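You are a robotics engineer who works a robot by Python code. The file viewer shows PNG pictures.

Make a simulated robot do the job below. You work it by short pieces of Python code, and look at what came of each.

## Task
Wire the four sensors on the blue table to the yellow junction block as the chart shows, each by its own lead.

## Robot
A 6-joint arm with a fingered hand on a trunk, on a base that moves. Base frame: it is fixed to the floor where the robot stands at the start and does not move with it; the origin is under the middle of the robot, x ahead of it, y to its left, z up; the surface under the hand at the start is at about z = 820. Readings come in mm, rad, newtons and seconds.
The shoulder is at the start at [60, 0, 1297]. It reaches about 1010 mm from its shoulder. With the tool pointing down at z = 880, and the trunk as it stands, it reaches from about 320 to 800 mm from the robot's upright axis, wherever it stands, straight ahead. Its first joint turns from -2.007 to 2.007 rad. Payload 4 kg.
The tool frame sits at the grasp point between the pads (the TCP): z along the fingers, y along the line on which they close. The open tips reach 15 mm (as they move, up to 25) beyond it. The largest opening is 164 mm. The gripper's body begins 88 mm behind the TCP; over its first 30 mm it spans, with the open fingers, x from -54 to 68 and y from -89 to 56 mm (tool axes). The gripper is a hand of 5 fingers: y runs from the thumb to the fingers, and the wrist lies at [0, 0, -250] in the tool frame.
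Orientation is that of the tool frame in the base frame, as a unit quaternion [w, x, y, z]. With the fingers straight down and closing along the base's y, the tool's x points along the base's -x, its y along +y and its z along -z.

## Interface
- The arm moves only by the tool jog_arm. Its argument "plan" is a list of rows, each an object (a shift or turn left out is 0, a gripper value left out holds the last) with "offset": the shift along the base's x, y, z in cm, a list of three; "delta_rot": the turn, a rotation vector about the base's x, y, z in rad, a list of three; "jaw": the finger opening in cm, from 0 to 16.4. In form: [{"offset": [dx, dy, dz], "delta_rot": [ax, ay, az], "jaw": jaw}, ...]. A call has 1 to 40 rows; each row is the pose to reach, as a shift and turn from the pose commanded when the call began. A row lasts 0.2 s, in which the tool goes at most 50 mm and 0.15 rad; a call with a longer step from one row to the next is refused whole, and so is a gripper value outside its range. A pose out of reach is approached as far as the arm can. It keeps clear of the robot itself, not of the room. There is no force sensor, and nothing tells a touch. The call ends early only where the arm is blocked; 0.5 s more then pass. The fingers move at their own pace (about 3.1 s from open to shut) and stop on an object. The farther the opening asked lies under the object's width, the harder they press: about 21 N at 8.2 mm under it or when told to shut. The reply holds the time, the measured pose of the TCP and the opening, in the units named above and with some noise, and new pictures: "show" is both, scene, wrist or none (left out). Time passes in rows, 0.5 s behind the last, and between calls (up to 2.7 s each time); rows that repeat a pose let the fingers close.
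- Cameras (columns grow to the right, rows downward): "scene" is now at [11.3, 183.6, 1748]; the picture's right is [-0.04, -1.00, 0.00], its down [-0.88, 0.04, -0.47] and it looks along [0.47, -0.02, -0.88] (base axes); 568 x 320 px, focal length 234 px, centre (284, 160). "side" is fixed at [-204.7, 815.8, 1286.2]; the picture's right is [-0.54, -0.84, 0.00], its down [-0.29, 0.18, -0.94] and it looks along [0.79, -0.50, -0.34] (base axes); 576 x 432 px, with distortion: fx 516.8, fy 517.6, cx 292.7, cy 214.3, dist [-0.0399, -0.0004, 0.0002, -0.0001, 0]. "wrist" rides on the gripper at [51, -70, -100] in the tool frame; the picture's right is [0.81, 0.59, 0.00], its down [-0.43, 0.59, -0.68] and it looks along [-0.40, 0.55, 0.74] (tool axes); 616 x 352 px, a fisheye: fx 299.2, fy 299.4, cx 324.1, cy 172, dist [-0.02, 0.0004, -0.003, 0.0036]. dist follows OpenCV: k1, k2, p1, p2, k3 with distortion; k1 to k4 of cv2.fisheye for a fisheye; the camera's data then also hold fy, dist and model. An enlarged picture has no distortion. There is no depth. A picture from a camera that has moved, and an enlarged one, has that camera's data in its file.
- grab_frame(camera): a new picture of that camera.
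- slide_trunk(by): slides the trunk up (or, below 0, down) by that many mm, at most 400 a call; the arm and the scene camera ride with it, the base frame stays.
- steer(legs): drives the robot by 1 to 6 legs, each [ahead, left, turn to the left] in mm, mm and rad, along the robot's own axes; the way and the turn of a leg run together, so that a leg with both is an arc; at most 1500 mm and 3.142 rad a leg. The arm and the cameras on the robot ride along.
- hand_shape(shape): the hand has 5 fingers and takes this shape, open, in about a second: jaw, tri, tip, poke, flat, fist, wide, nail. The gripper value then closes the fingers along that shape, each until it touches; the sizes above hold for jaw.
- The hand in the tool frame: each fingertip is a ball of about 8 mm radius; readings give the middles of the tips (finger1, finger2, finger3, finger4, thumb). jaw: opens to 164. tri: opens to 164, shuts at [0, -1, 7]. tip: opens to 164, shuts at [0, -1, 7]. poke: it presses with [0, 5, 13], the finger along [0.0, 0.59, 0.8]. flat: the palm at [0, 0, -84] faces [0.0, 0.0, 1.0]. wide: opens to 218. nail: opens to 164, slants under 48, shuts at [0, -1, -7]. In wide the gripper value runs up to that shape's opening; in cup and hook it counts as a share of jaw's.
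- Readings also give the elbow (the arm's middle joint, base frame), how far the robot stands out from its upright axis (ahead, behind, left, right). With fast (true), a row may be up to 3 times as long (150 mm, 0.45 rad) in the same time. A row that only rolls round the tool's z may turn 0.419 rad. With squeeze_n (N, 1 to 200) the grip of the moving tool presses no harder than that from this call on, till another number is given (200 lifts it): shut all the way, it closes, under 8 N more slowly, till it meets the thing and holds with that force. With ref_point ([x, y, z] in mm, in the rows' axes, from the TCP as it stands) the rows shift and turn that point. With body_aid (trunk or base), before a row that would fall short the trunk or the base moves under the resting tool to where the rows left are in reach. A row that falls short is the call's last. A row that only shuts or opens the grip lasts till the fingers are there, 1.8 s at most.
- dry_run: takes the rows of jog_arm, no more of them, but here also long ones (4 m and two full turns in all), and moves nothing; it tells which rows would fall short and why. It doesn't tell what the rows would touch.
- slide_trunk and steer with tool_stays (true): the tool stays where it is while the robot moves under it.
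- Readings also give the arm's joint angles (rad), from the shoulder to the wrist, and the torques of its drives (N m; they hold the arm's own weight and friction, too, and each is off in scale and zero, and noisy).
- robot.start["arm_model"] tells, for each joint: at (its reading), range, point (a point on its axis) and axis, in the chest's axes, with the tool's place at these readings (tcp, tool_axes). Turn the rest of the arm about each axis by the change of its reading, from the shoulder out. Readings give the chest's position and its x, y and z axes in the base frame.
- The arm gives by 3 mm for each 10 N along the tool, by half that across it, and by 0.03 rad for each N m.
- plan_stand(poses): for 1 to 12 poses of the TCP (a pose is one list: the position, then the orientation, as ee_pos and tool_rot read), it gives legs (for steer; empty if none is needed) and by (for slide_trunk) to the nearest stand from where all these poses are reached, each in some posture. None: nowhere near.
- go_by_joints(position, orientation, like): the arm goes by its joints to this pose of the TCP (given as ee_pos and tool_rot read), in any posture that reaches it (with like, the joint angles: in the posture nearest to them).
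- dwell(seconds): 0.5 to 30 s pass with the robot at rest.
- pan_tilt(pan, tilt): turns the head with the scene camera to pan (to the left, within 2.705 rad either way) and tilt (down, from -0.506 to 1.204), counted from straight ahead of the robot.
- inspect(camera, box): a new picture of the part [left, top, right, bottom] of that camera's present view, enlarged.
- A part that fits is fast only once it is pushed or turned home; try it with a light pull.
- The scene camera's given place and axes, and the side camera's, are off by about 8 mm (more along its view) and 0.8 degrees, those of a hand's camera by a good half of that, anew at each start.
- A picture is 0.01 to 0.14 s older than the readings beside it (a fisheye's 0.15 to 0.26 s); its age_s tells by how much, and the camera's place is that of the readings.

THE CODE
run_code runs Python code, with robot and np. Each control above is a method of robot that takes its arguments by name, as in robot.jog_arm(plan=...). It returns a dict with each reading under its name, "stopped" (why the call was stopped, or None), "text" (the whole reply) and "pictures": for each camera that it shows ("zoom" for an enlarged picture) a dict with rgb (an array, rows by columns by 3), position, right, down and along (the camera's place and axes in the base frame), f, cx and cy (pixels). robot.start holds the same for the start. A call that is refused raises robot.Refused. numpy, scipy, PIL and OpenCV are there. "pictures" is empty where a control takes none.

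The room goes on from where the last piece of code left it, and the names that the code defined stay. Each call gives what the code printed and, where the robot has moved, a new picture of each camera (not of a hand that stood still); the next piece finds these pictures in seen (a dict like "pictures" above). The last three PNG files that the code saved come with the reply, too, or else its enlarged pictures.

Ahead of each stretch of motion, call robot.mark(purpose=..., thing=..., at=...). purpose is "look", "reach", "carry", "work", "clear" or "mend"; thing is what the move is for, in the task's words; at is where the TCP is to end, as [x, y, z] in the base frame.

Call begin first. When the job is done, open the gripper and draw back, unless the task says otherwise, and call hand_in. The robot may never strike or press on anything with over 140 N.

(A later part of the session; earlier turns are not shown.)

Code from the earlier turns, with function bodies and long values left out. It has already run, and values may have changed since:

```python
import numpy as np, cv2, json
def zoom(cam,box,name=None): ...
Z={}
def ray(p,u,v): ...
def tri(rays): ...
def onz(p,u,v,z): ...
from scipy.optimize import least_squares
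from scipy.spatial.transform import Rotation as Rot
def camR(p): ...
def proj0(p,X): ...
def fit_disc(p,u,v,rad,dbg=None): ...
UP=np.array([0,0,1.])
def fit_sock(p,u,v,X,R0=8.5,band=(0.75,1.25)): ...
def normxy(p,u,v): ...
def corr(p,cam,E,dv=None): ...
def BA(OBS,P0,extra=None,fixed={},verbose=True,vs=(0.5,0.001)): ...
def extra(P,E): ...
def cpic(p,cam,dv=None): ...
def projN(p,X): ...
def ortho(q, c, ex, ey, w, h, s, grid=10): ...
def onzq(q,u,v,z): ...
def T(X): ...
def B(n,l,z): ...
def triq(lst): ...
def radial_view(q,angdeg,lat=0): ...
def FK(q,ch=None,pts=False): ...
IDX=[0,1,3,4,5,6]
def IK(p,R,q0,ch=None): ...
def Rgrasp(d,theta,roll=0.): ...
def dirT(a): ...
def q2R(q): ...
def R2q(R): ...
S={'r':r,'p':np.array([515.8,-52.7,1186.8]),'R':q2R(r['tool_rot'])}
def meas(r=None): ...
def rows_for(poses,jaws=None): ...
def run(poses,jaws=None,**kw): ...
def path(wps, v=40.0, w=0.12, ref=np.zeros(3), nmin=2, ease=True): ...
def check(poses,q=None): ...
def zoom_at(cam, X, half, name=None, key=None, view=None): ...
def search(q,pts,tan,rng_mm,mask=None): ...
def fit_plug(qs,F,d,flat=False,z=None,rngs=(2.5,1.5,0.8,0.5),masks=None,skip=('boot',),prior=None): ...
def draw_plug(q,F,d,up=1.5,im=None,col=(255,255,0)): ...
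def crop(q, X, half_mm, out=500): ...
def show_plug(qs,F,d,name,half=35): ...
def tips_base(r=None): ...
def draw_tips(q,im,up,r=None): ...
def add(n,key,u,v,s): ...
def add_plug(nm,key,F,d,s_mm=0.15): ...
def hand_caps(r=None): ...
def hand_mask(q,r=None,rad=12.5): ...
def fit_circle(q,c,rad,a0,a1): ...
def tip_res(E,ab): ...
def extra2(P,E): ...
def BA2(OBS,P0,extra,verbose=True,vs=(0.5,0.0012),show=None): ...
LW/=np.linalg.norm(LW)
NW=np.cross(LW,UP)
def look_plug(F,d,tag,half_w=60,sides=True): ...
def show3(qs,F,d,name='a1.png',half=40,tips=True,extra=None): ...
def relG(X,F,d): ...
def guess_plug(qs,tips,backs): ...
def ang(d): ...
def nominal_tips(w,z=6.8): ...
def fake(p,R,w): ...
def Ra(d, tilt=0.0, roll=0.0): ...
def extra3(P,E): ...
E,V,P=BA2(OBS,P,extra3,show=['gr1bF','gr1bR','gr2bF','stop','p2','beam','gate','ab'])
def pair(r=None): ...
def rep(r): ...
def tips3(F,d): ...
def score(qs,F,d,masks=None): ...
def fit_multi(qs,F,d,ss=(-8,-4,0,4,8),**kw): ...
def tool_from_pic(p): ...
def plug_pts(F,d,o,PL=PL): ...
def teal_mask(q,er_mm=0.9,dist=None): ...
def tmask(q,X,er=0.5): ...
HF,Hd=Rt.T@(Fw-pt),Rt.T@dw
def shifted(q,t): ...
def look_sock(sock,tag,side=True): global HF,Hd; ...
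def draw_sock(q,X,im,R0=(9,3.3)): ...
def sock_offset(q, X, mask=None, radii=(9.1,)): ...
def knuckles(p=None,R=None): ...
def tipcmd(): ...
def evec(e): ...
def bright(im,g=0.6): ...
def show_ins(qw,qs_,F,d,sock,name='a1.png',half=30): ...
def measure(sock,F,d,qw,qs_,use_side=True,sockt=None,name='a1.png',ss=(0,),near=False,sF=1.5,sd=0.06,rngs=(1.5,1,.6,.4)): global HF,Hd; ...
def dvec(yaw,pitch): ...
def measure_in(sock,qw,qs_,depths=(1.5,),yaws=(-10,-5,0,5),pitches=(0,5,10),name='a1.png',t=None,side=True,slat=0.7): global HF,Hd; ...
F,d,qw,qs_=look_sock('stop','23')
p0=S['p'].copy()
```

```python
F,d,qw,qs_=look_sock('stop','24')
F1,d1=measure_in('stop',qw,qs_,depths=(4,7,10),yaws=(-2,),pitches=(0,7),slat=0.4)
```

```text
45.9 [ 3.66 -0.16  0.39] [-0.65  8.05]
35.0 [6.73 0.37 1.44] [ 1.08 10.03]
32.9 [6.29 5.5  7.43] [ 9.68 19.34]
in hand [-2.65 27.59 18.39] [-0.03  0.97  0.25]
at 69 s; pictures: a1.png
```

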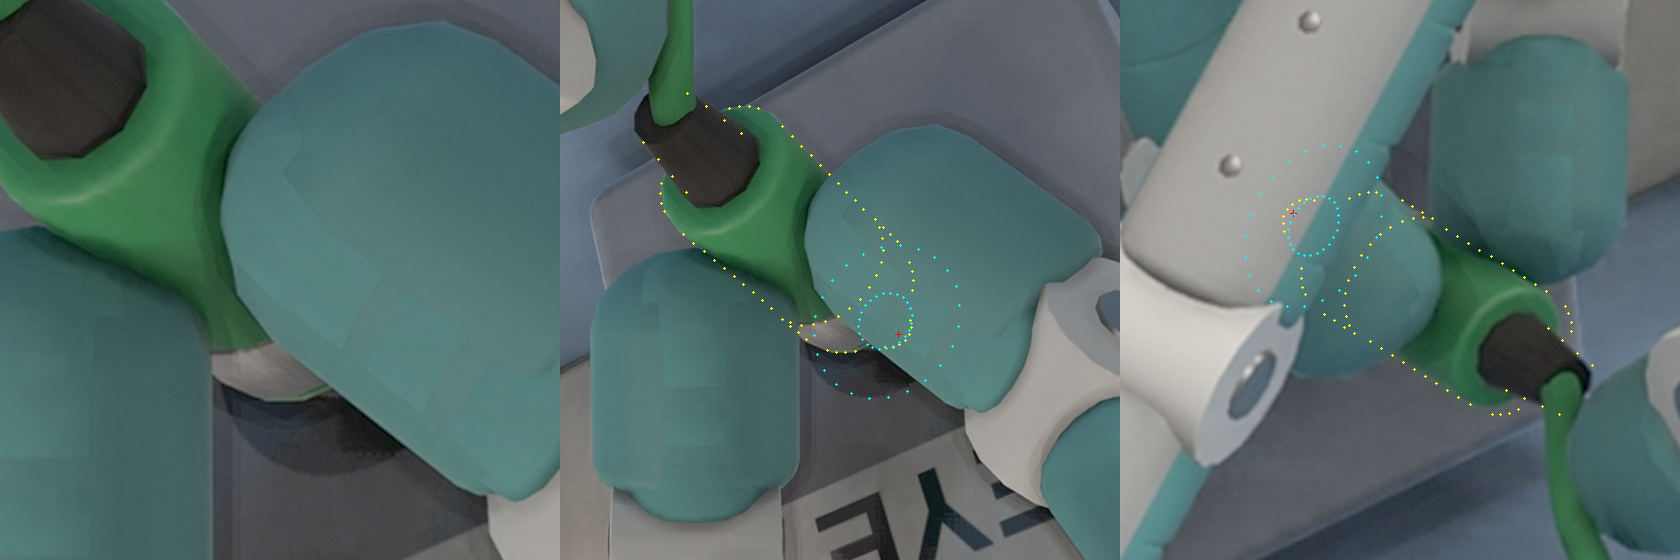

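```python
_plug_pts1=plug_pts
def plug_pts(F,d,o,PL=PL):
    pts,tan,tag=_plug_pts1(F,d,o,PL); pts=list(pts);tan=list(tan)
    d=d/np.linalg.norm(d); v=o-(F-28*d); vd=v@d; w=v-vd*d; D=np.linalg.norm(w); w/=D; n=np.cross(d,w)
    if vd/D<-0.1:
        for a in np.radians(np.linspace(-80,80,13)):
            pts.append(F-28*d+PL['rb0']*(np.cos(a)*w+np.sin(a)*n));tan.append(-np.sin(a)*w+np.cos(a)*n);tag.append('base')
        for a in np.radians([100,115,130,-100,-115,-130]):
            pts.append(F-38*d+PL['rb1']*(np.cos(a)*w+np.sin(a)*n));tan.append(-np.sin(a)*w+np.cos(a)*n);tag.append('end')
    return np.array(pts),np.array(tan),tag
def occluded(q,pts,r,rad=(10.5,10.5,11.5),only=(0,1,2,3,4)):
    # points hidden behind a finger link (capsule model)
    o=q['position']; occ=np.zeros(len(pts),bool); V=pts-o; Ls=np.linalg.norm(V,axis=1); V=V/Ls[:,None]
    for i,J in enumerate(hand_caps(r)):
        if i not in only: continue
        for k,(a,b) in enumerate(zip(J,J[1:])):
            if k==2:
                e=(a-b); b=b+0.13*e
            for u in np.linspace(0,1,8):
                X=a+u*(b-a)-o; t=V@X; dist=np.sqrt(np.maximum(X@X-t*t,0)); occ|=(dist<rad[k])&(t-np.sqrt(np.maximum(rad[k]**2-dist**2,0))<Ls-1.0)
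    return occ
def joint(sock,qw,qs_,F,d,r=None,inhole=True,rngs=(2,1.3,.8,.5,.4),slat=0.5,side=True,st=1.2,sk=('pin','tip'),pr=None,occ=True):
    X=P[sock]; t=np.zeros(3); F=F.copy(); d=d.copy(); r=r or S['r']
    mw=tmask(qw,X,0.3); ms=tmask(qs_,X,0.3); mw2=cv2.dilate(teal_mask(qw,0.1).astype(np.uint8),np.ones((9,9)))>0
    a=np.linspace(0,2*np.pi,60,endpoint=False)[:,None]; sp=X+9.1*(np.cos(a)*LW+np.sin(a)*UP); stn=-np.sin(a)*LW+np.cos(a)*UP
    for rg in rngs:
        qq=shifted(qw,t); dat=[]
        for q,m,isw in ((qq,mw,1),(qs_,ms,0))[:2 if side else 1]:
            pts,tan,tag=plug_pts(F,d,q['position']); tg,nr,wt,sc=search(q,pts,tan,rg,m); wt=wt*np.array([x not in sk for x in tag])
            if occ: wt=wt*~occluded(q,pts-isw*0*t,r,rad=(9.5,9.5,9.5) if isw else (11,11,9.5))
            dat.append((q,pts,tg,nr,wt,sc,isw))
        pm=np.zeros(mw.shape,np.uint8); cv2.fillConvexPoly(pm,cv2.convexHull(projN(qq,dat[0][1]).astype(np.int32)),1); pm=cv2.dilate(pm,np.ones((9,9)))>0
        tg2,nr2,wt2,sc2=search(qq,sp,stn,rg,mw2|pm); wt2=np.minimum(1,wt2*2.5)*~occluded(qq,sp,r,rad=(11,11,10))
        rt=np.cross(d,UP);rt/=np.linalg.norm(rt);u=np.cross(rt,d); C=F-14*d
        def f(x):
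            Rr=Rot.from_rotvec((x[3]*u+x[4]*rt)/30).as_matrix(); res=[]
            for q,pts,tg,nr,wt,sc,isw in dat: res.append(((projN(q,(pts-C)@Rr.T+C+x[:3]-isw*x[5:])-tg)*nr).sum(1)*wt/sc/0.15)
            res.append(((projN(qq,sp-x[5:])-tg2)*nr2).sum(1)*wt2/sc2/0.15)
            d2=Rr@d;F2=C+x[:3]+14*d2
            if inhole:
                w=F2+8*d2-X; w=w-d2*((w@NW)/(d2@NW)); res.append([w@LW/slat,w[2]/slat])
            if pr is not None: res.append(pr(F2-(t+x[5:]),d2))
            res+=[(t+x[5:])/st,x[:5]/10]
            return np.concatenate(res)
        s=least_squares(f,np.zeros(8),loss='cauchy',f_scale=1.5); x=s.x
        Rr=Rot.from_rotvec((x[3]*u+x[4]*rt)/30).as_matrix(); d=Rr@d; F=C+x[:3]+14*d; t=t+x[5:]
    W=np.concatenate([dd[4] for dd in dat]+[wt2]); rs=s.fun[:len(W)]; sc=(W*np.exp(-(rs/np.maximum(W,1e-3)/2)**2)).sum()
    return sc,F,d,t
def measure_j(sock,qw,qs_,starts,name='a1.png',**kw):
    global HF,Hd
    res=sorted([joint(sock,qw,qs_,F0,d0,**kw) for F0,d0 in starts],key=lambda x:-x[0]); X=P[sock]; NLZ=np.array([NW,LW,UP])
    for sc,F,d,t in res[:3]: print('score',round(sc,1),'tip-socket',NLZ@(F+10*d-X),'yaw,pitch',ang(d),'cam shift',NLZ@t)
    sc,F,d,t=res[0]; show_ins(shifted(qw,t),qs_,F,d,sock,name)
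    key=[k for k in Z if Z[k]['rgb'] is qw['rgb']][0]; pt,Rt=tool_from_pic(Z[key]); HF,Hd=Rt.T@(F-t-pt),Rt.T@d; print('in hand',HF,Hd)
    return NLZ@(F+10*d-X),d,t
def starts_in(sock,depths,pitches,yaw=-1): return [(P[sock]+(dp-10)*dvec(yaw,p_),dvec(yaw,p_)) for dp in depths for p_ in pitches]
e,dj,t=measure_j('stop',qw,qs_,starts_in('stop',(3.5,6),(3,8)))
for tag in ('23','22'):
    print(tag); measure_j('stop',cpic(Z['w'+tag],'wrist'),cpic(Z['s'+tag],'side'),starts_in('stop',(3.5,6),(4,)),name='a2.png' if tag=='23' else 'a3.png',r=S['r'+tag])
```

```text
score 81.9 tip-socket [ 4.84 -0.26  0.12] yaw,pitch [-2.1   6.17] cam shift [ 1.96  0.24 -0.16]
score 81.3 tip-socket [ 4.77 -0.27  0.14] yaw,pitch [-2.15  6.14] cam shift [ 1.92  0.26 -0.14]
score 81.2 tip-socket [ 4.77 -0.27  0.13] yaw,pitch [-2.16  6.13] cam shift [ 1.93  0.25 -0.15]
in hand [-2.73 26.91 17.87] [-0.06  0.96  0.28]
23
score 81.0 tip-socket [4.15 0.07 0.27] yaw,pitch [-0.87  5.2 ] cam shift [ 0.31  1.68 -0.18]
score 79.7 tip-socket [4.12 0.05 0.26] yaw,pitch [-0.92  5.17] cam shift [ 0.3   1.69 -0.17]
in hand [-2.35 31.87 19.84] [-0.04  0.95  0.3 ]
22
score 87.7 tip-socket [3.37 0.06 0.38] yaw,pitch [-1.9   2.78] cam shift [ 0.1   0.03 -0.41]
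score 87.2 tip-socket [3.4  0.06 0.38] yaw,pitch [-1.89  2.8 ] cam shift [ 0.14  0.01 -0.43]
in hand [-2.44 31.39 15.37] [-0.05  0.98  0.17]
at 69 s; pictures: a1.png, a2.png, a3.png
```

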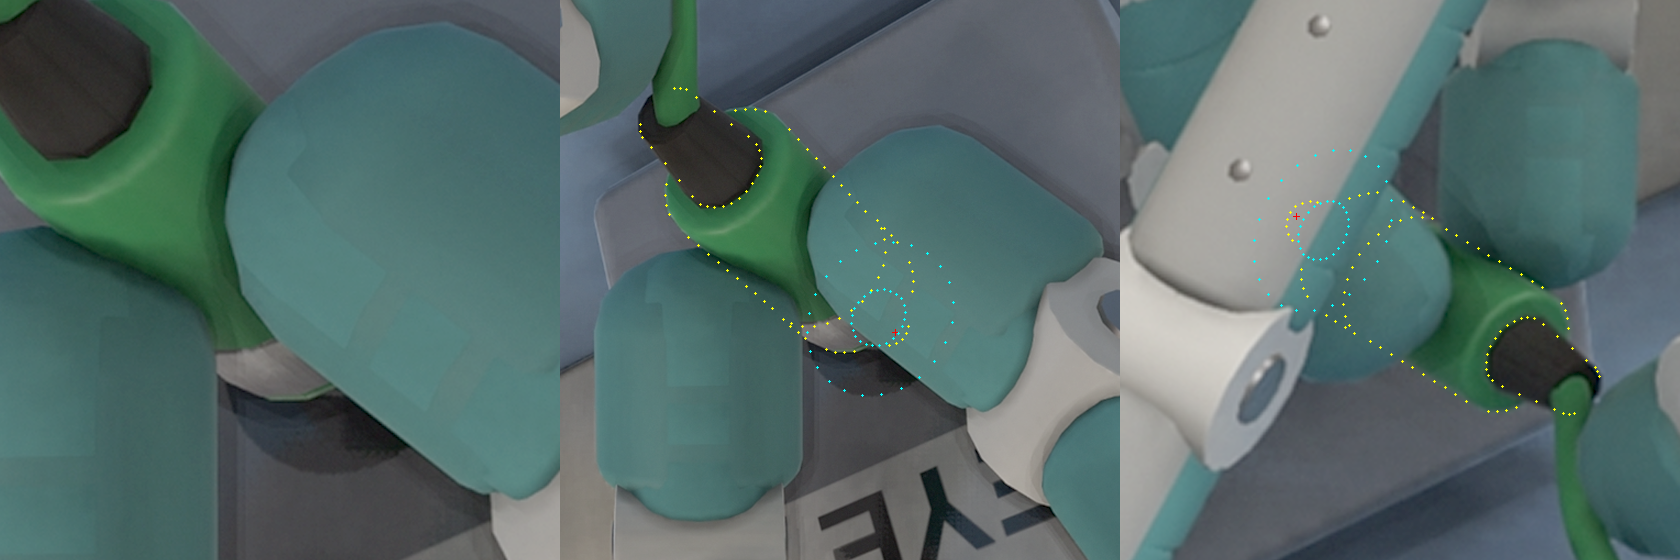

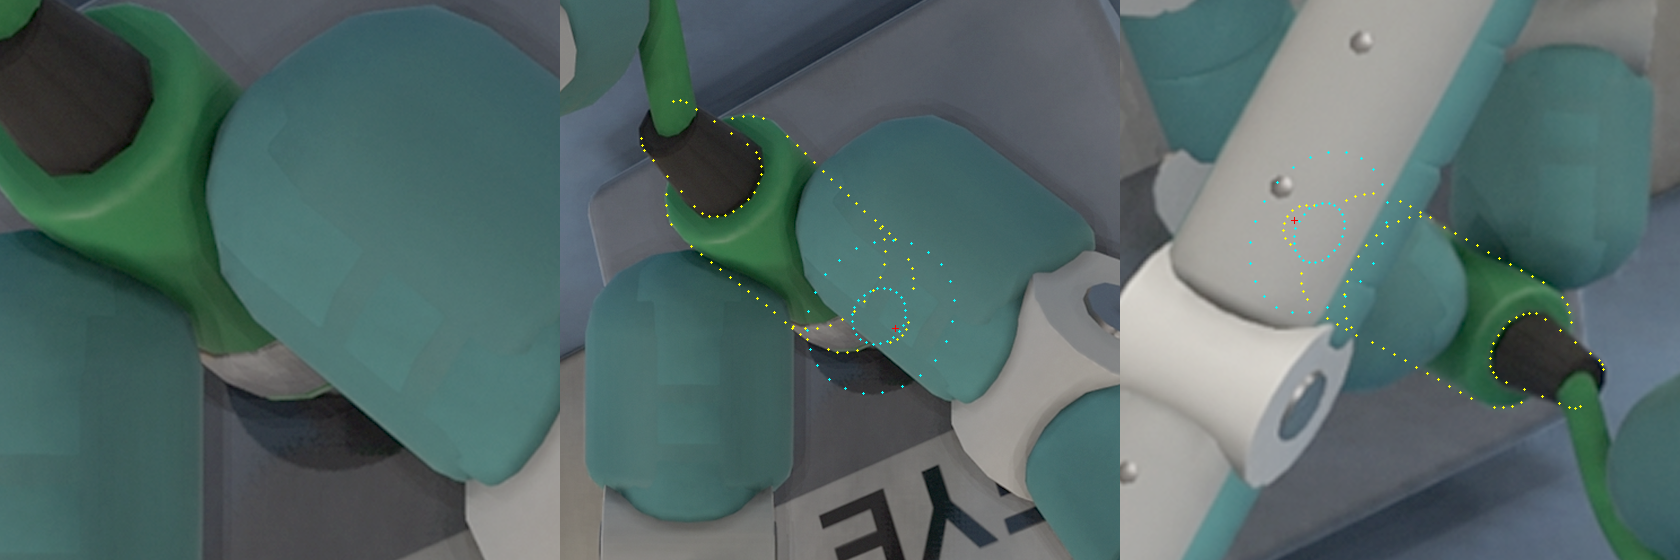

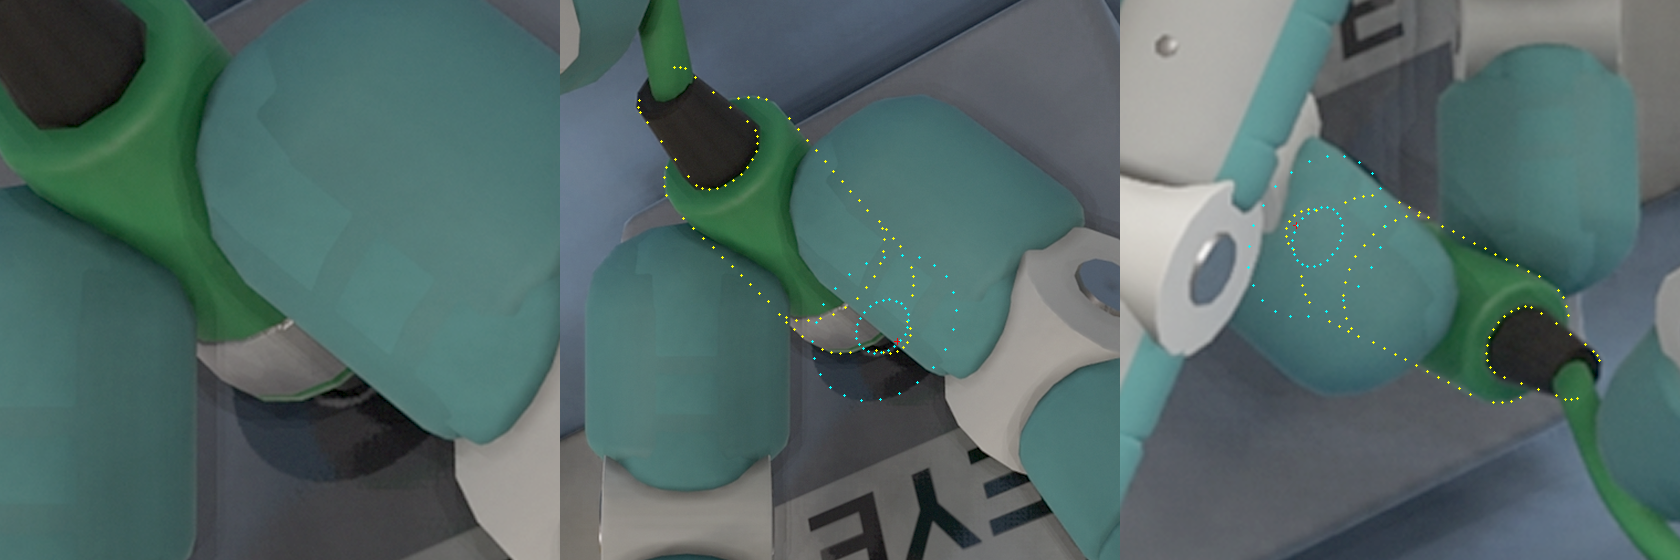

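```python
pinH=np.array([-1.8,12,13.5])
X=S['p']+S['R']@pinH
poses=path([(X+6*NW+1.5*UP,Ra(dirT(1.5),np.radians(27)))],v=2.,w=0.03,ref=pinH); print(len(poses),'knuckles then',knuckles(*poses[-1]))
r=run(poses); print(knuckles())
```

```text
4 knuckles then [-3.53 -1.59 -6.97]
t 70.0 stopped None tcp(T) [-34.58 200.77 870.6 ] err [-4.33  0.03 -1.  ] rot err mrad [-5.06 10.7   0.27] w 22.7
  q [-0.88  1.02  0.    1.03 -0.33  0.71  0.7 ] tq [  4.84 -27.6    0.58 -13.25  -1.31  -2.1    0.05] chest z 1097.3
  tips f2,f3,th [[11.0, 15.7, 6.3], [-11.8, 16.4, 6.8], [-0.1, -20.3, 6.8]]
[-5.03 -2.3  -6.96]
at 70 s; pictures: scene, wrist, side
```

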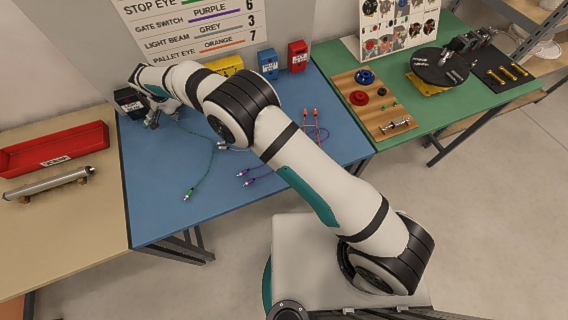

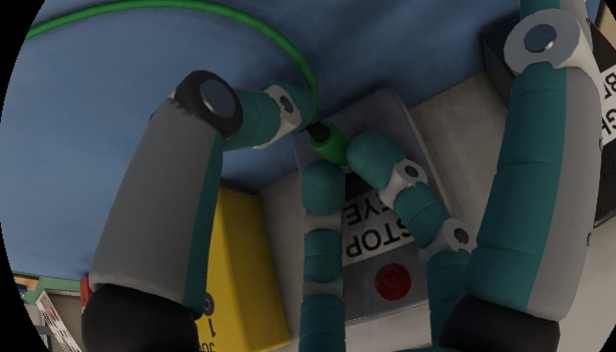

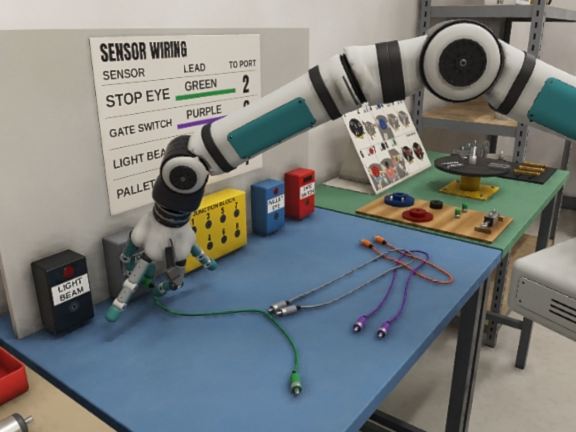

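```python
F,d,qw,qs_=look_sock('stop','25')
e,dj,t=measure_j('stop',qw,qs_,starts_in('stop',(5,7.5,10),(1,6)))
```

```text
score 77.6 tip-socket [4.93 0.02 0.56] yaw,pitch [-1.76  8.27] cam shift [ 0.59  0.56 -0.84]
score 60.7 tip-socket [ 4.49 -1.38 -0.65] yaw,pitch [-5.6   3.83] cam shift [ 2.47  0.17 -1.44]
score 54.4 tip-socket [6.24 2.25 5.03] yaw,pitch [ 1.8  13.88] cam shift [ 0.56  0.58 -0.89]
in hand [-1.95 23.98 17.57] [-0.05  0.95  0.31]
at 70 s; pictures: a1.png
```

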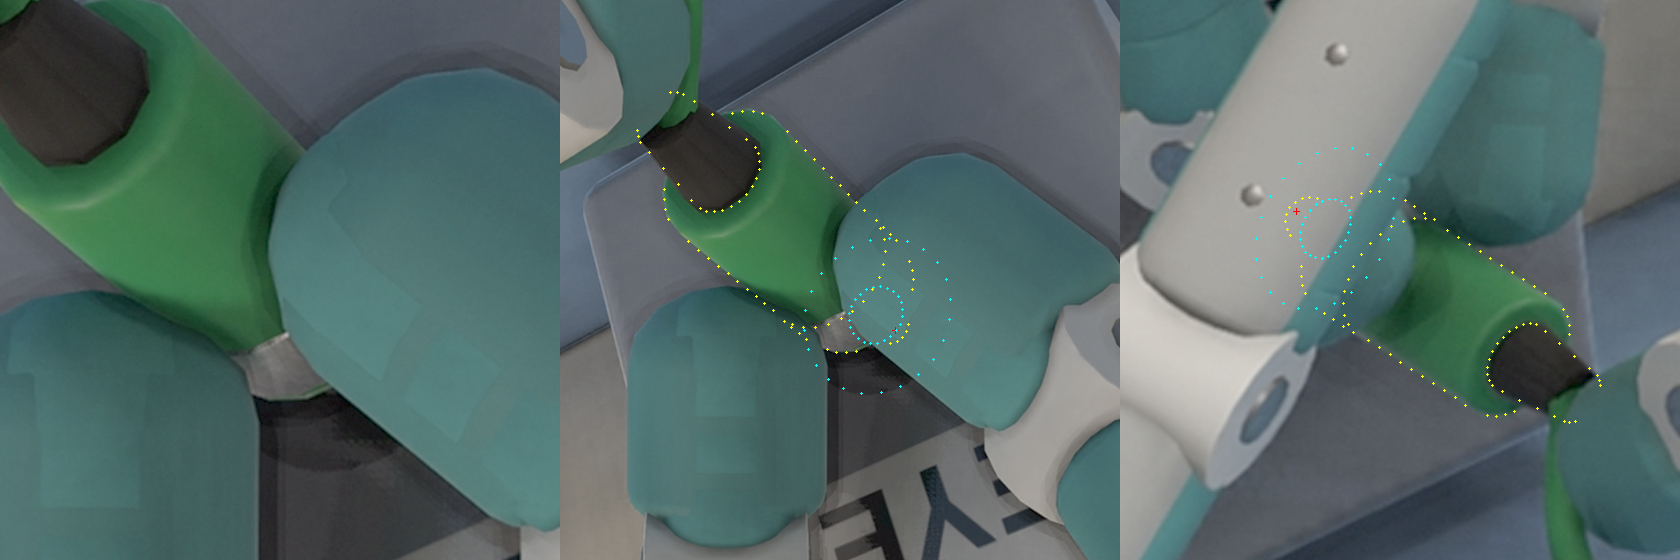

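```python
thH=np.array([0,-20.3,6.8])
X=S['p']+S['R']@thH
poses=path([(X+1.5*NW+5.5*UP,Ra(dirT(1.5),np.radians(33)))],v=2.,w=0.035,ref=thH); print(len(poses),'knuckles then',knuckles(*poses[-1]))
r=run(poses); print(knuckles())
```

```text
4 knuckles then [-7.23 -0.71 -3.08]
t 71.3 stopped None tcp(T) [-35.84 199.43 876.8 ] err [-5.41 -1.26 -1.78] rot err mrad [-8.9   8.69  0.05] w 22.5
  q [-0.9   0.97  0.    1.15 -0.5   0.58  0.87] tq [  4.6  -27.12   0.24 -13.73  -1.23  -1.73  -0.06] chest z 1097.2
  tips f2,f3,th [[9.7, 17.2, 5.9], [-10.0, 15.8, 6.4], [-0.1, -20.3, 6.8]]
[-12.25  -6.23  -8.82]
at 71 s; pictures: scene, wrist, side
```

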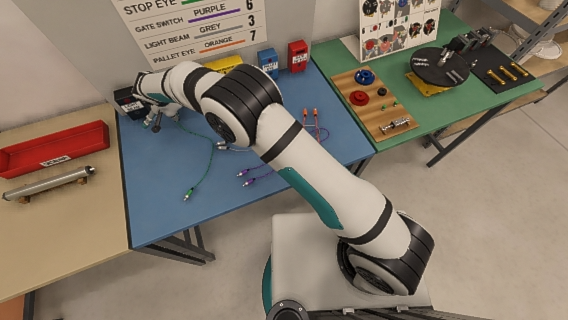

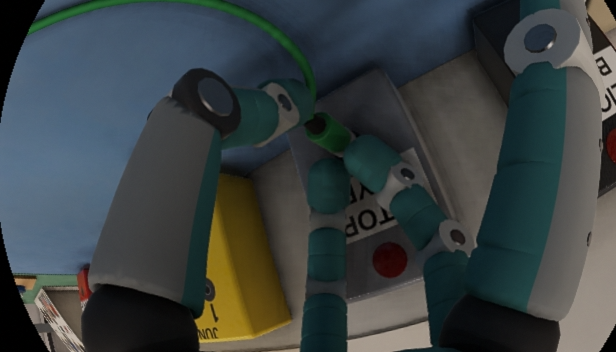

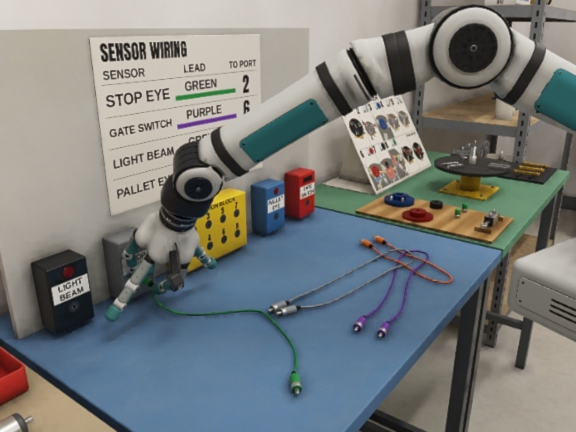

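```python
F,d,qw,qs_=look_sock('stop','26')
e,dj,t=measure_j('stop',qw,qs_,starts_in('stop',(5,7.5,10),(0,5)))
```

```text
score 97.0 tip-socket [5.14 0.26 0.44] yaw,pitch [-1.19  1.66] cam shift [ 1.79 -1.41  1.07]
score 96.8 tip-socket [5.14 0.26 0.45] yaw,pitch [-1.19  1.69] cam shift [ 1.75 -1.4   1.09]
score 83.2 tip-socket [5.14 2.09 3.17] yaw,pitch [1.57 5.73] cam shift [ 1.84 -1.43  1.03]
in hand [-1.46 18.62 25.39] [-0.05  0.86  0.51]
at 72 s; pictures: a1.png
```

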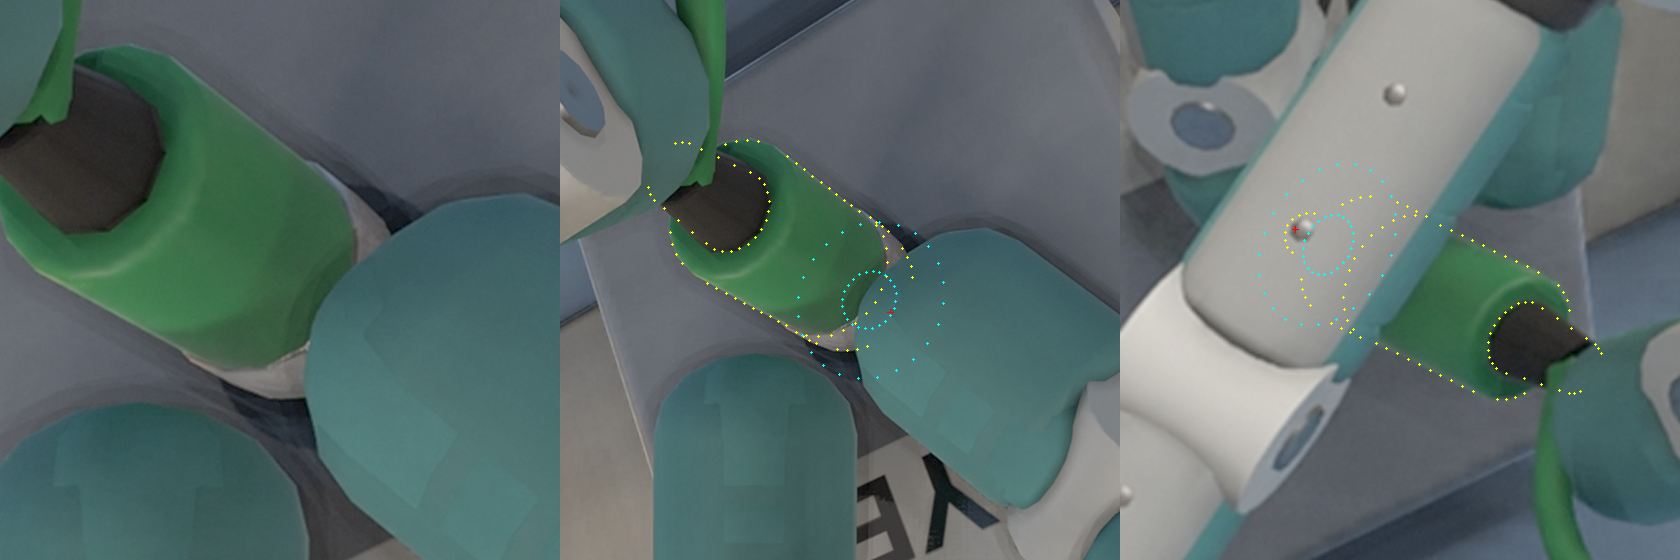

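```python
X=S['p']+S['R']@thH
poses=path([(X+5*NW+0.8*UP,Ra(dirT(1.5),np.radians(35)))],v=2.,w=0.035,ref=thH); print(len(poses),'knuckles then',knuckles(*poses[-1]))
r=run(poses); print(knuckles())
```

```text
4 knuckles then [-4.98  2.47  0.78]
t 72.9 stopped None tcp(T) [-32.15 199.84 877.2 ] err [-6.13 -0.83 -2.63] rot err mrad [-9.91 11.48  3.47] w 22.7
  q [-0.9   0.96  0.    1.17 -0.56  0.55  0.93] tq [  5.4  -27.47  -0.06 -14.55  -1.29  -2.14   0.02] chest z 1097.2
  tips f2,f3,th [[10.5, 16.3, 7.3], [-10.5, 15.2, 6.4], [-0.1, -18.9, 5.8]]
[-10.5   -3.81  -5.29]
at 73 s; pictures: scene, wrist, side
```

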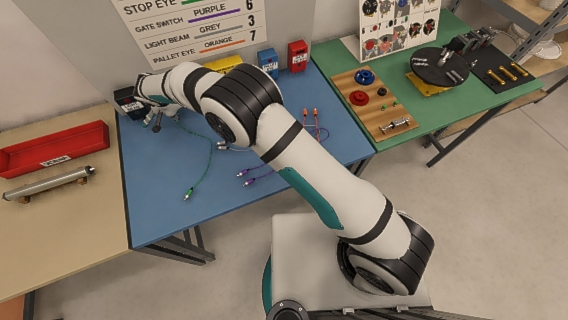

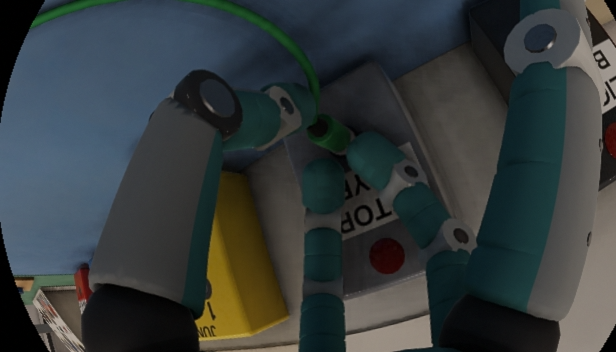

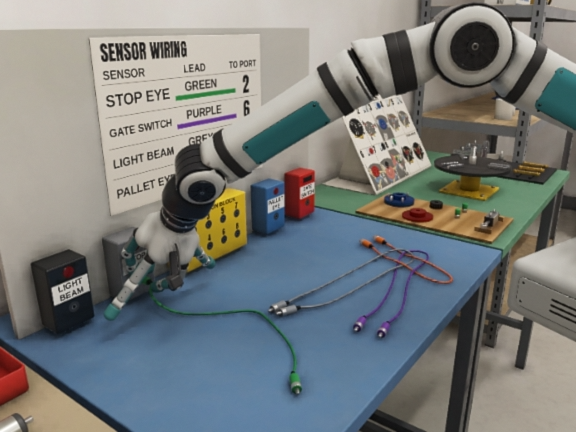

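```python
F,d,qw,qs_=look_sock('stop','27')
e,dj,t=measure_j('stop',qw,qs_,starts_in('stop',(5,7.5,10),(0,4)))
```

```text
score 101.4 tip-socket [ 9.51 -0.17  0.3 ] yaw,pitch [-2.69 -1.07] cam shift [0.28 1.09 0.29]
score 100.8 tip-socket [ 9.32 -0.23  0.16] yaw,pitch [-2.86 -1.39] cam shift [0.16 1.12 0.35]
score 100.4 tip-socket [ 9.56 -0.23  0.07] yaw,pitch [-2.74 -1.35] cam shift [0.25 1.1  0.3 ]
in hand [-1.91 17.75 26.92] [-0.07  0.81  0.58]
at 73 s; pictures: a1.png
```

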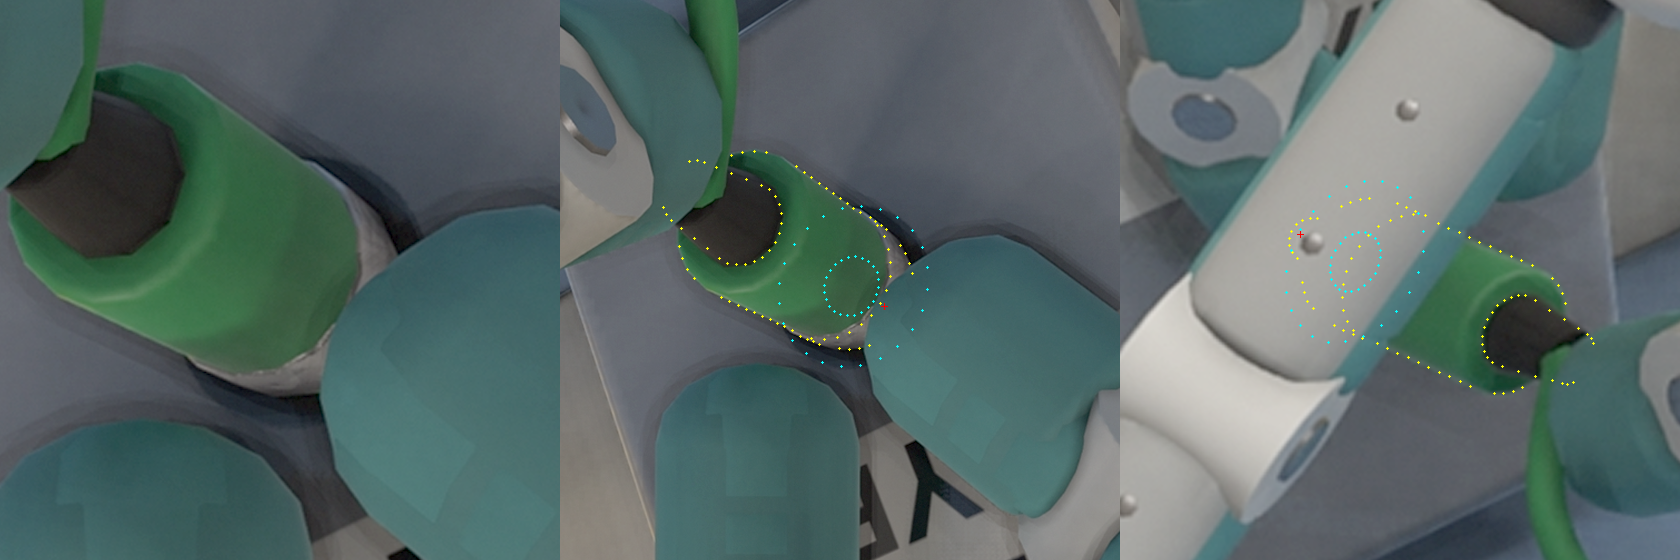

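```python
r=run([(S['p']+1.5*NW,S['R']),(S['p']+3*NW,S['R'])]); print(knuckles())
```

```text
t 73.6 stopped None tcp(T) [-29.32 201.65 878.5 ] err [-6.3   0.98 -1.33] rot err mrad [-10.81  13.53  -0.03] w 22.9
  q [-0.9   0.97  0.    1.15 -0.55  0.56  0.91] tq [  6.19 -27.77  -0.04 -16.22  -1.46  -2.74  -0.07] chest z 1097.3
  tips f2,f3,th [[10.5, 16.3, 7.3], [-10.5, 15.2, 6.4], [-0.1, -20.2, 6.5]]
[-7.65 -1.   -2.41]
at 74 s; pictures: scene, wrist, side
```

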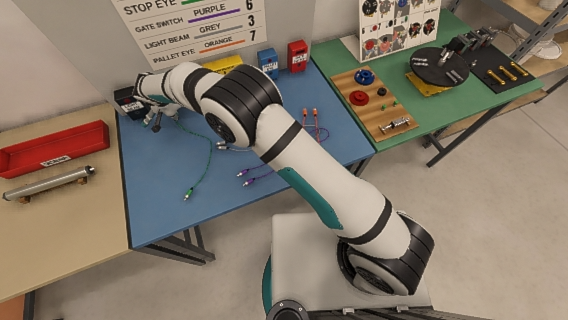

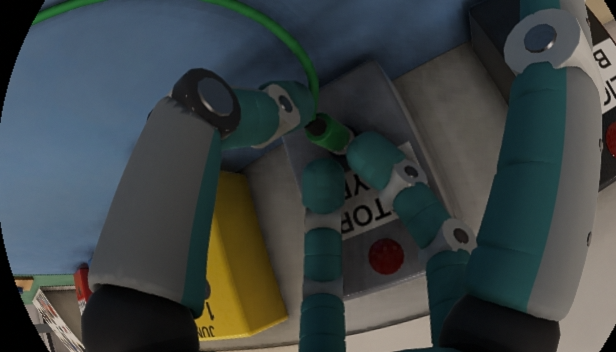

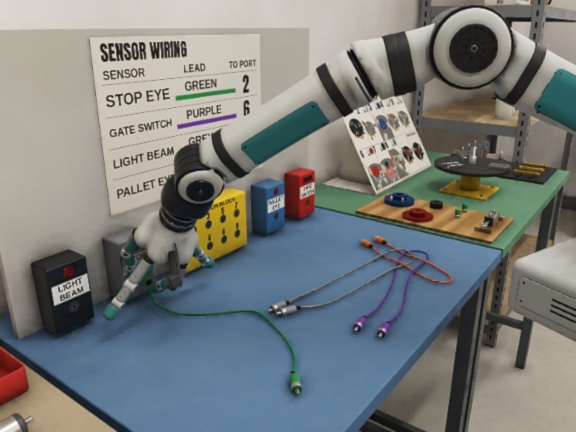

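```python
F,d,qw,qs_=look_sock('stop','28')
e,dj,t=measure_j('stop',qw,qs_,starts_in('stop',(9,10.5),(0,)))
```

```text
score 104.2 tip-socket [10.07 -0.32 -0.02] yaw,pitch [-2.35 -0.48] cam shift [ 0.66  0.8  -0.25]
score 103.9 tip-socket [10.07 -0.32 -0.03] yaw,pitch [-2.33 -0.47] cam shift [ 0.63  0.8  -0.25]
in hand [-2.12 17.09 26.82] [-0.07  0.82  0.56]
at 74 s; pictures: a1.png
```

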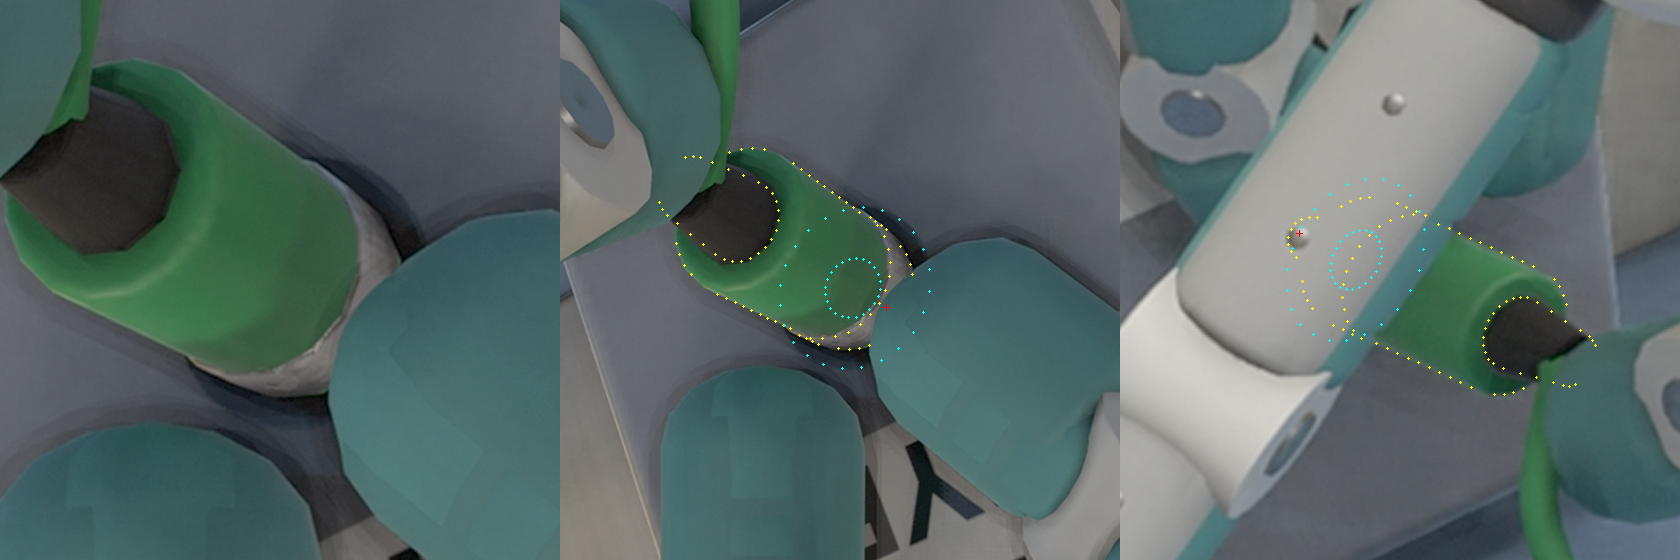

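```python
robot.mark(purpose='work',thing='light pull on green plug in STOP EYE',at=(P['stop']-35*NW).tolist())
R=Ra(NW,np.radians(28)); pr=np.array([0,20.5,7.])
X0=S['p']+S['R']@pr; Xg=P['stop']-21*NW+1.5*UP
poses=path([(X0-10*NW,S['R']),(Xg+6*UP-1*NW,R),(Xg,R)],v=7,w=0.05,ref=pr)
n=len(poses); r=run(poses+[poses[-1]]*3,[None]*2+[4.0]*(n-2)+[2.4]*3); print(knuckles())
r=run([(S['p']-2.5*NW,S['R']),(S['p']-4.5*NW,S['R'])])
```

```text
t 77.4 stopped None tcp(T) [-42.72 199.9  862.9 ] err [-0.24 -0.06 -0.88] rot err mrad [ 0.08  0.84 -0.19] w 22.9
  q [-0.9   0.99  0.    1.1  -0.4   0.65  0.81] tq [  1.74 -25.05   0.43  -9.61  -0.38  -0.52   0.04] chest z 1096.7
  tips f2,f3,th [[13.5, 19.8, 8.3], [-14.2, 21.2, 8.5], [-0.1, -20.2, 6.5]]
[-13.88  -8.04 -10.42]
t 78.3 stopped None tcp(T) [-46.07 199.25 863.7 ] err [ 0.91 -0.71 -0.08] rot err mrad [ 0.08  0.84 -0.19] w 23.9
  q [-0.9   0.98  0.    1.13 -0.41  0.64  0.82] tq [  0.76 -24.43   0.34  -8.83  -0.29  -0.31  -0.04] chest z 1096.8
  tips f2,f3,th [[13.1, 18.2, 7.0], [-12.5, 15.3, 6.6], [-0.1, -20.2, 6.5]]
at 78 s; pictures: scene, wrist, side
```

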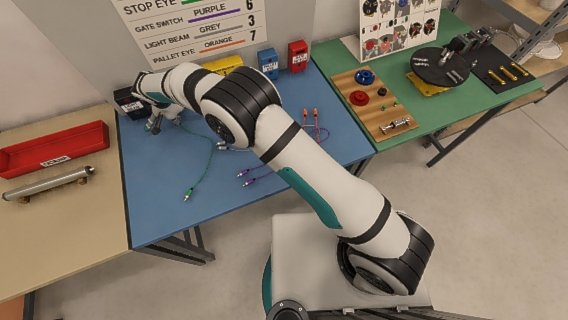

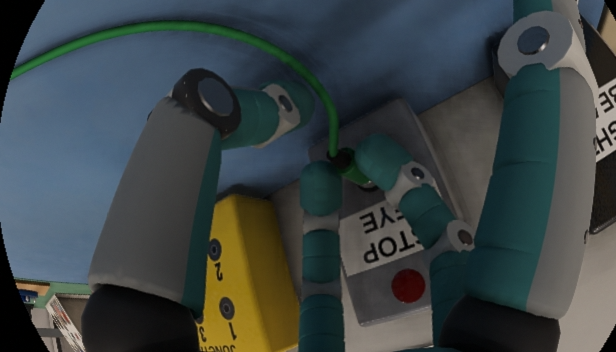

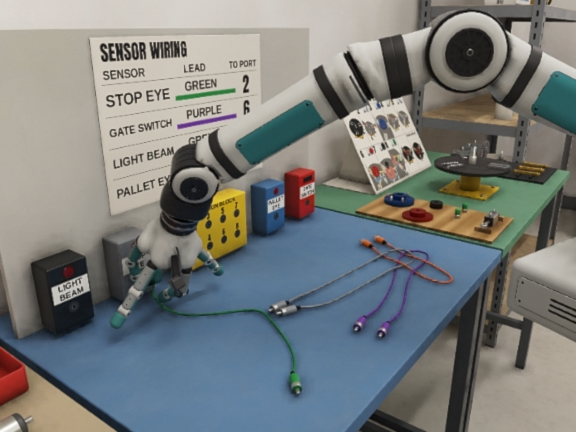

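```python
F,d,qw,qs_=look_sock('stop','29')
e,dj,t=measure_j('stop',qw,qs_,starts_in('stop',(7,10),(0,)))
```

```text
score 48.3 tip-socket [5.78 0.12 0.71] yaw,pitch [-3.16 -0.3 ] cam shift [ 0.8   0.29 -0.03]
score 46.8 tip-socket [5.72 0.05 0.65] yaw,pitch [-3.3  -0.36] cam shift [0.63 0.36 0.02]
in hand [ 0.02 38.65 18.52] [-0.06  0.88  0.47]
at 78 s; pictures: a1.png
```

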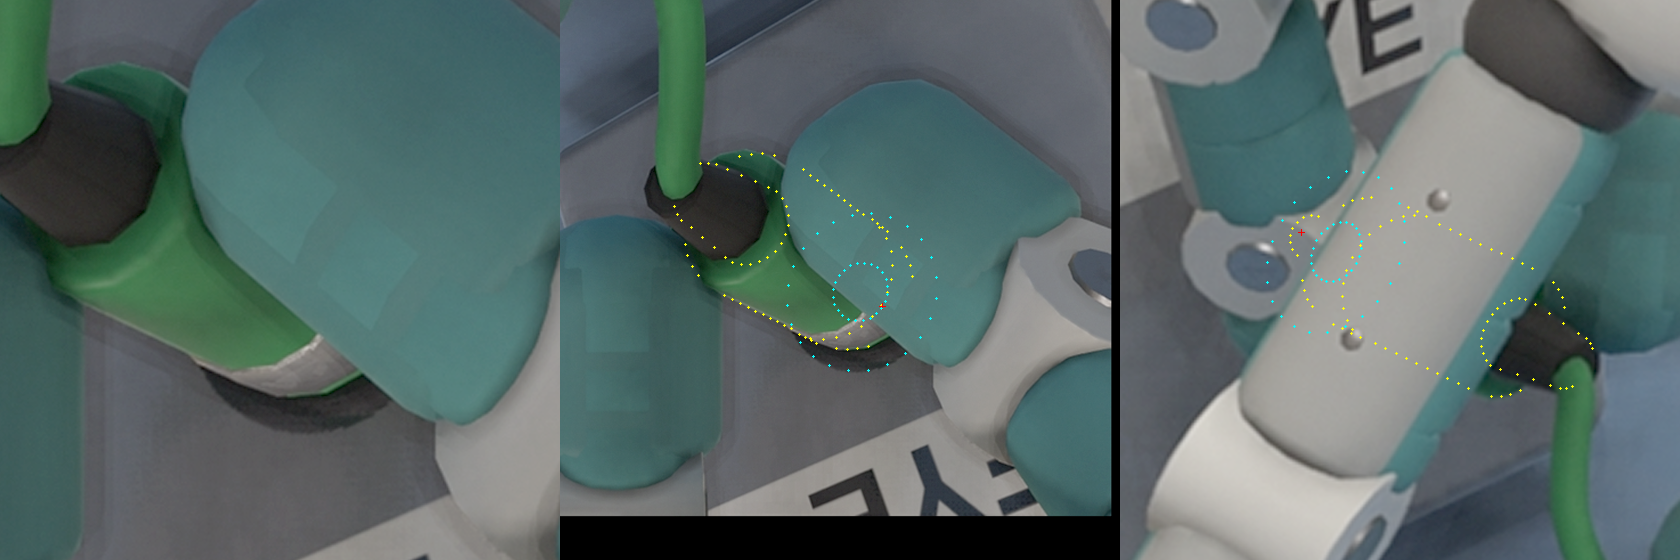

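```python
e,dj,t=measure_j('stop',qw,qs_,starts_in('stop',(2,3.5,5),(0,4),yaw=-2))
```

```text
score 57.9 tip-socket [9.69 0.15 0.5 ] yaw,pitch [1.36 3.76] cam shift [ 2.37 -0.16 -0.49]
score 57.8 tip-socket [9.66 0.07 0.44] yaw,pitch [1.26 3.65] cam shift [ 2.3  -0.15 -0.46]
score 57.6 tip-socket [9.76 0.16 0.51] yaw,pitch [1.42 3.75] cam shift [ 2.66 -0.27 -0.57]
in hand [-0.29 40.51 20.02] [0.02 0.91 0.41]
at 78 s; pictures: a1.png
```

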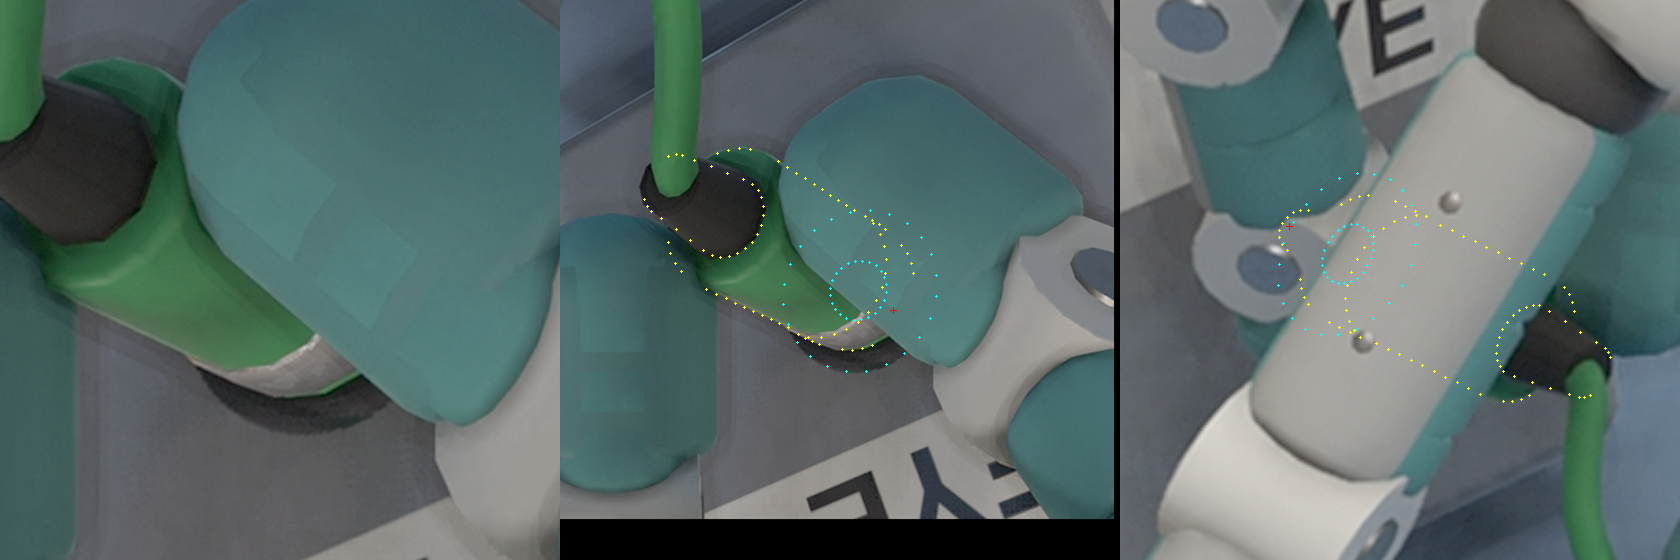

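```python
def force(r=None,base=None):
    # force on the hand at the TCP, from the three wrist-side torques less the hand's weight
    r=r or S['r']; q=np.array(r['joint angles']); ch=np.array(r['chest position']); p,R,pts=FK(q,ch,True); tq=np.array(r['joint torques'])
    J=np.zeros((3,7)); Jc=np.zeros((3,7))
    for i in IDX:
        dq=q.copy(); dq[i]+=1e-4; p2,R2=FK(dq,ch); J[:,i]=(p2-p)/1e-4/1000; Jc[:,i]=((p2-150*R2[:,2])-(p-150*R[:,2]))/1e-4/1000
    return q,tq,J,Jc
for k in ['r2','r3','r9','r12','r15','r16','r17','r18','r22','r25','r27','r28','r29']:
    q,tq,J,Jc=force(S[k]); g=-13.3*Jc[2]; res=tq-g
    rows=[0,4,5]; A=np.c_[J.T@NW,J.T@LW][rows]; 
    print(k,'tq',tq[[0,4,5]],'grav',g[[4,5]],'J_N',(J.T@NW)[[0,4,5]])
p0=S['p'].copy()
r=run([(p0+a*NW,S['R']) for a in (3,6,9,11)]); print(knuckles())
```

```text
r2 tq [ 1.55  0.14 -1.2 ] grav [-0.29  1.06] J_N [0.33 0.19 0.1 ]
r3 tq [ 1.52  0.31 -1.11] grav [-0.26  0.99] J_N [0.35 0.18 0.1 ]
r9 tq [ 0.8  -0.09  0.02] grav [ 0.03 -0.04] J_N [ 0.34 -0.12 -0.19]
r12 tq [ 2.   -0.1  -0.01] grav [ 0.04 -0.04] J_N [ 0.34 -0.13 -0.19]
r15 tq [ 2.58 -0.1   0.03] grav [ 0.04 -0.04] J_N [ 0.34 -0.13 -0.19]
r16 tq [ 1.57 -0.08 -0.14] grav [0.08 0.17] J_N [ 0.35 -0.11 -0.22]
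r17 tq [ 1.25 -0.1  -0.28] grav [0.11 0.22] J_N [ 0.35 -0.11 -0.21]
r18 tq [ 1.64 -0.45 -0.87] grav [0.12 0.22] J_N [ 0.35 -0.11 -0.21]
r22 tq [ 4.2  -1.19 -2.18] grav [0.12 0.25] J_N [ 0.35 -0.11 -0.21]
r25 tq [ 4.84 -1.31 -2.1 ] grav [0.25 0.45] J_N [ 0.35 -0.1  -0.17]
r27 tq [ 5.4  -1.29 -2.14] grav [0.31 0.45] J_N [ 0.35 -0.09 -0.12]
r28 tq [ 6.19 -1.46 -2.74] grav [0.31 0.45] J_N [ 0.35 -0.09 -0.12]
r29 tq [ 0.76 -0.29 -0.31] grav [0.27 0.43] J_N [ 0.35 -0.1  -0.15]
t 79.6 stopped None tcp(T) [-42.41 201.28 863.2 ] err [-6.43  1.32 -0.58] rot err mrad [-0.42  3.54 -0.07] w 23.3
  q [-0.9   1.    0.    1.09 -0.39  0.66  0.8 ] tq [  5.62 -25.59  -0.02 -13.7   -1.37  -2.26  -0.15] chest z 1097.4
  tips f2,f3,th [[11.3, 13.3, 5.5], [-11.9, 9.3, 3.8], [-0.1, -20.2, 6.5]]
[-15.98 -13.52 -18.48]
at 80 s; pictures: scene, wrist, side
```

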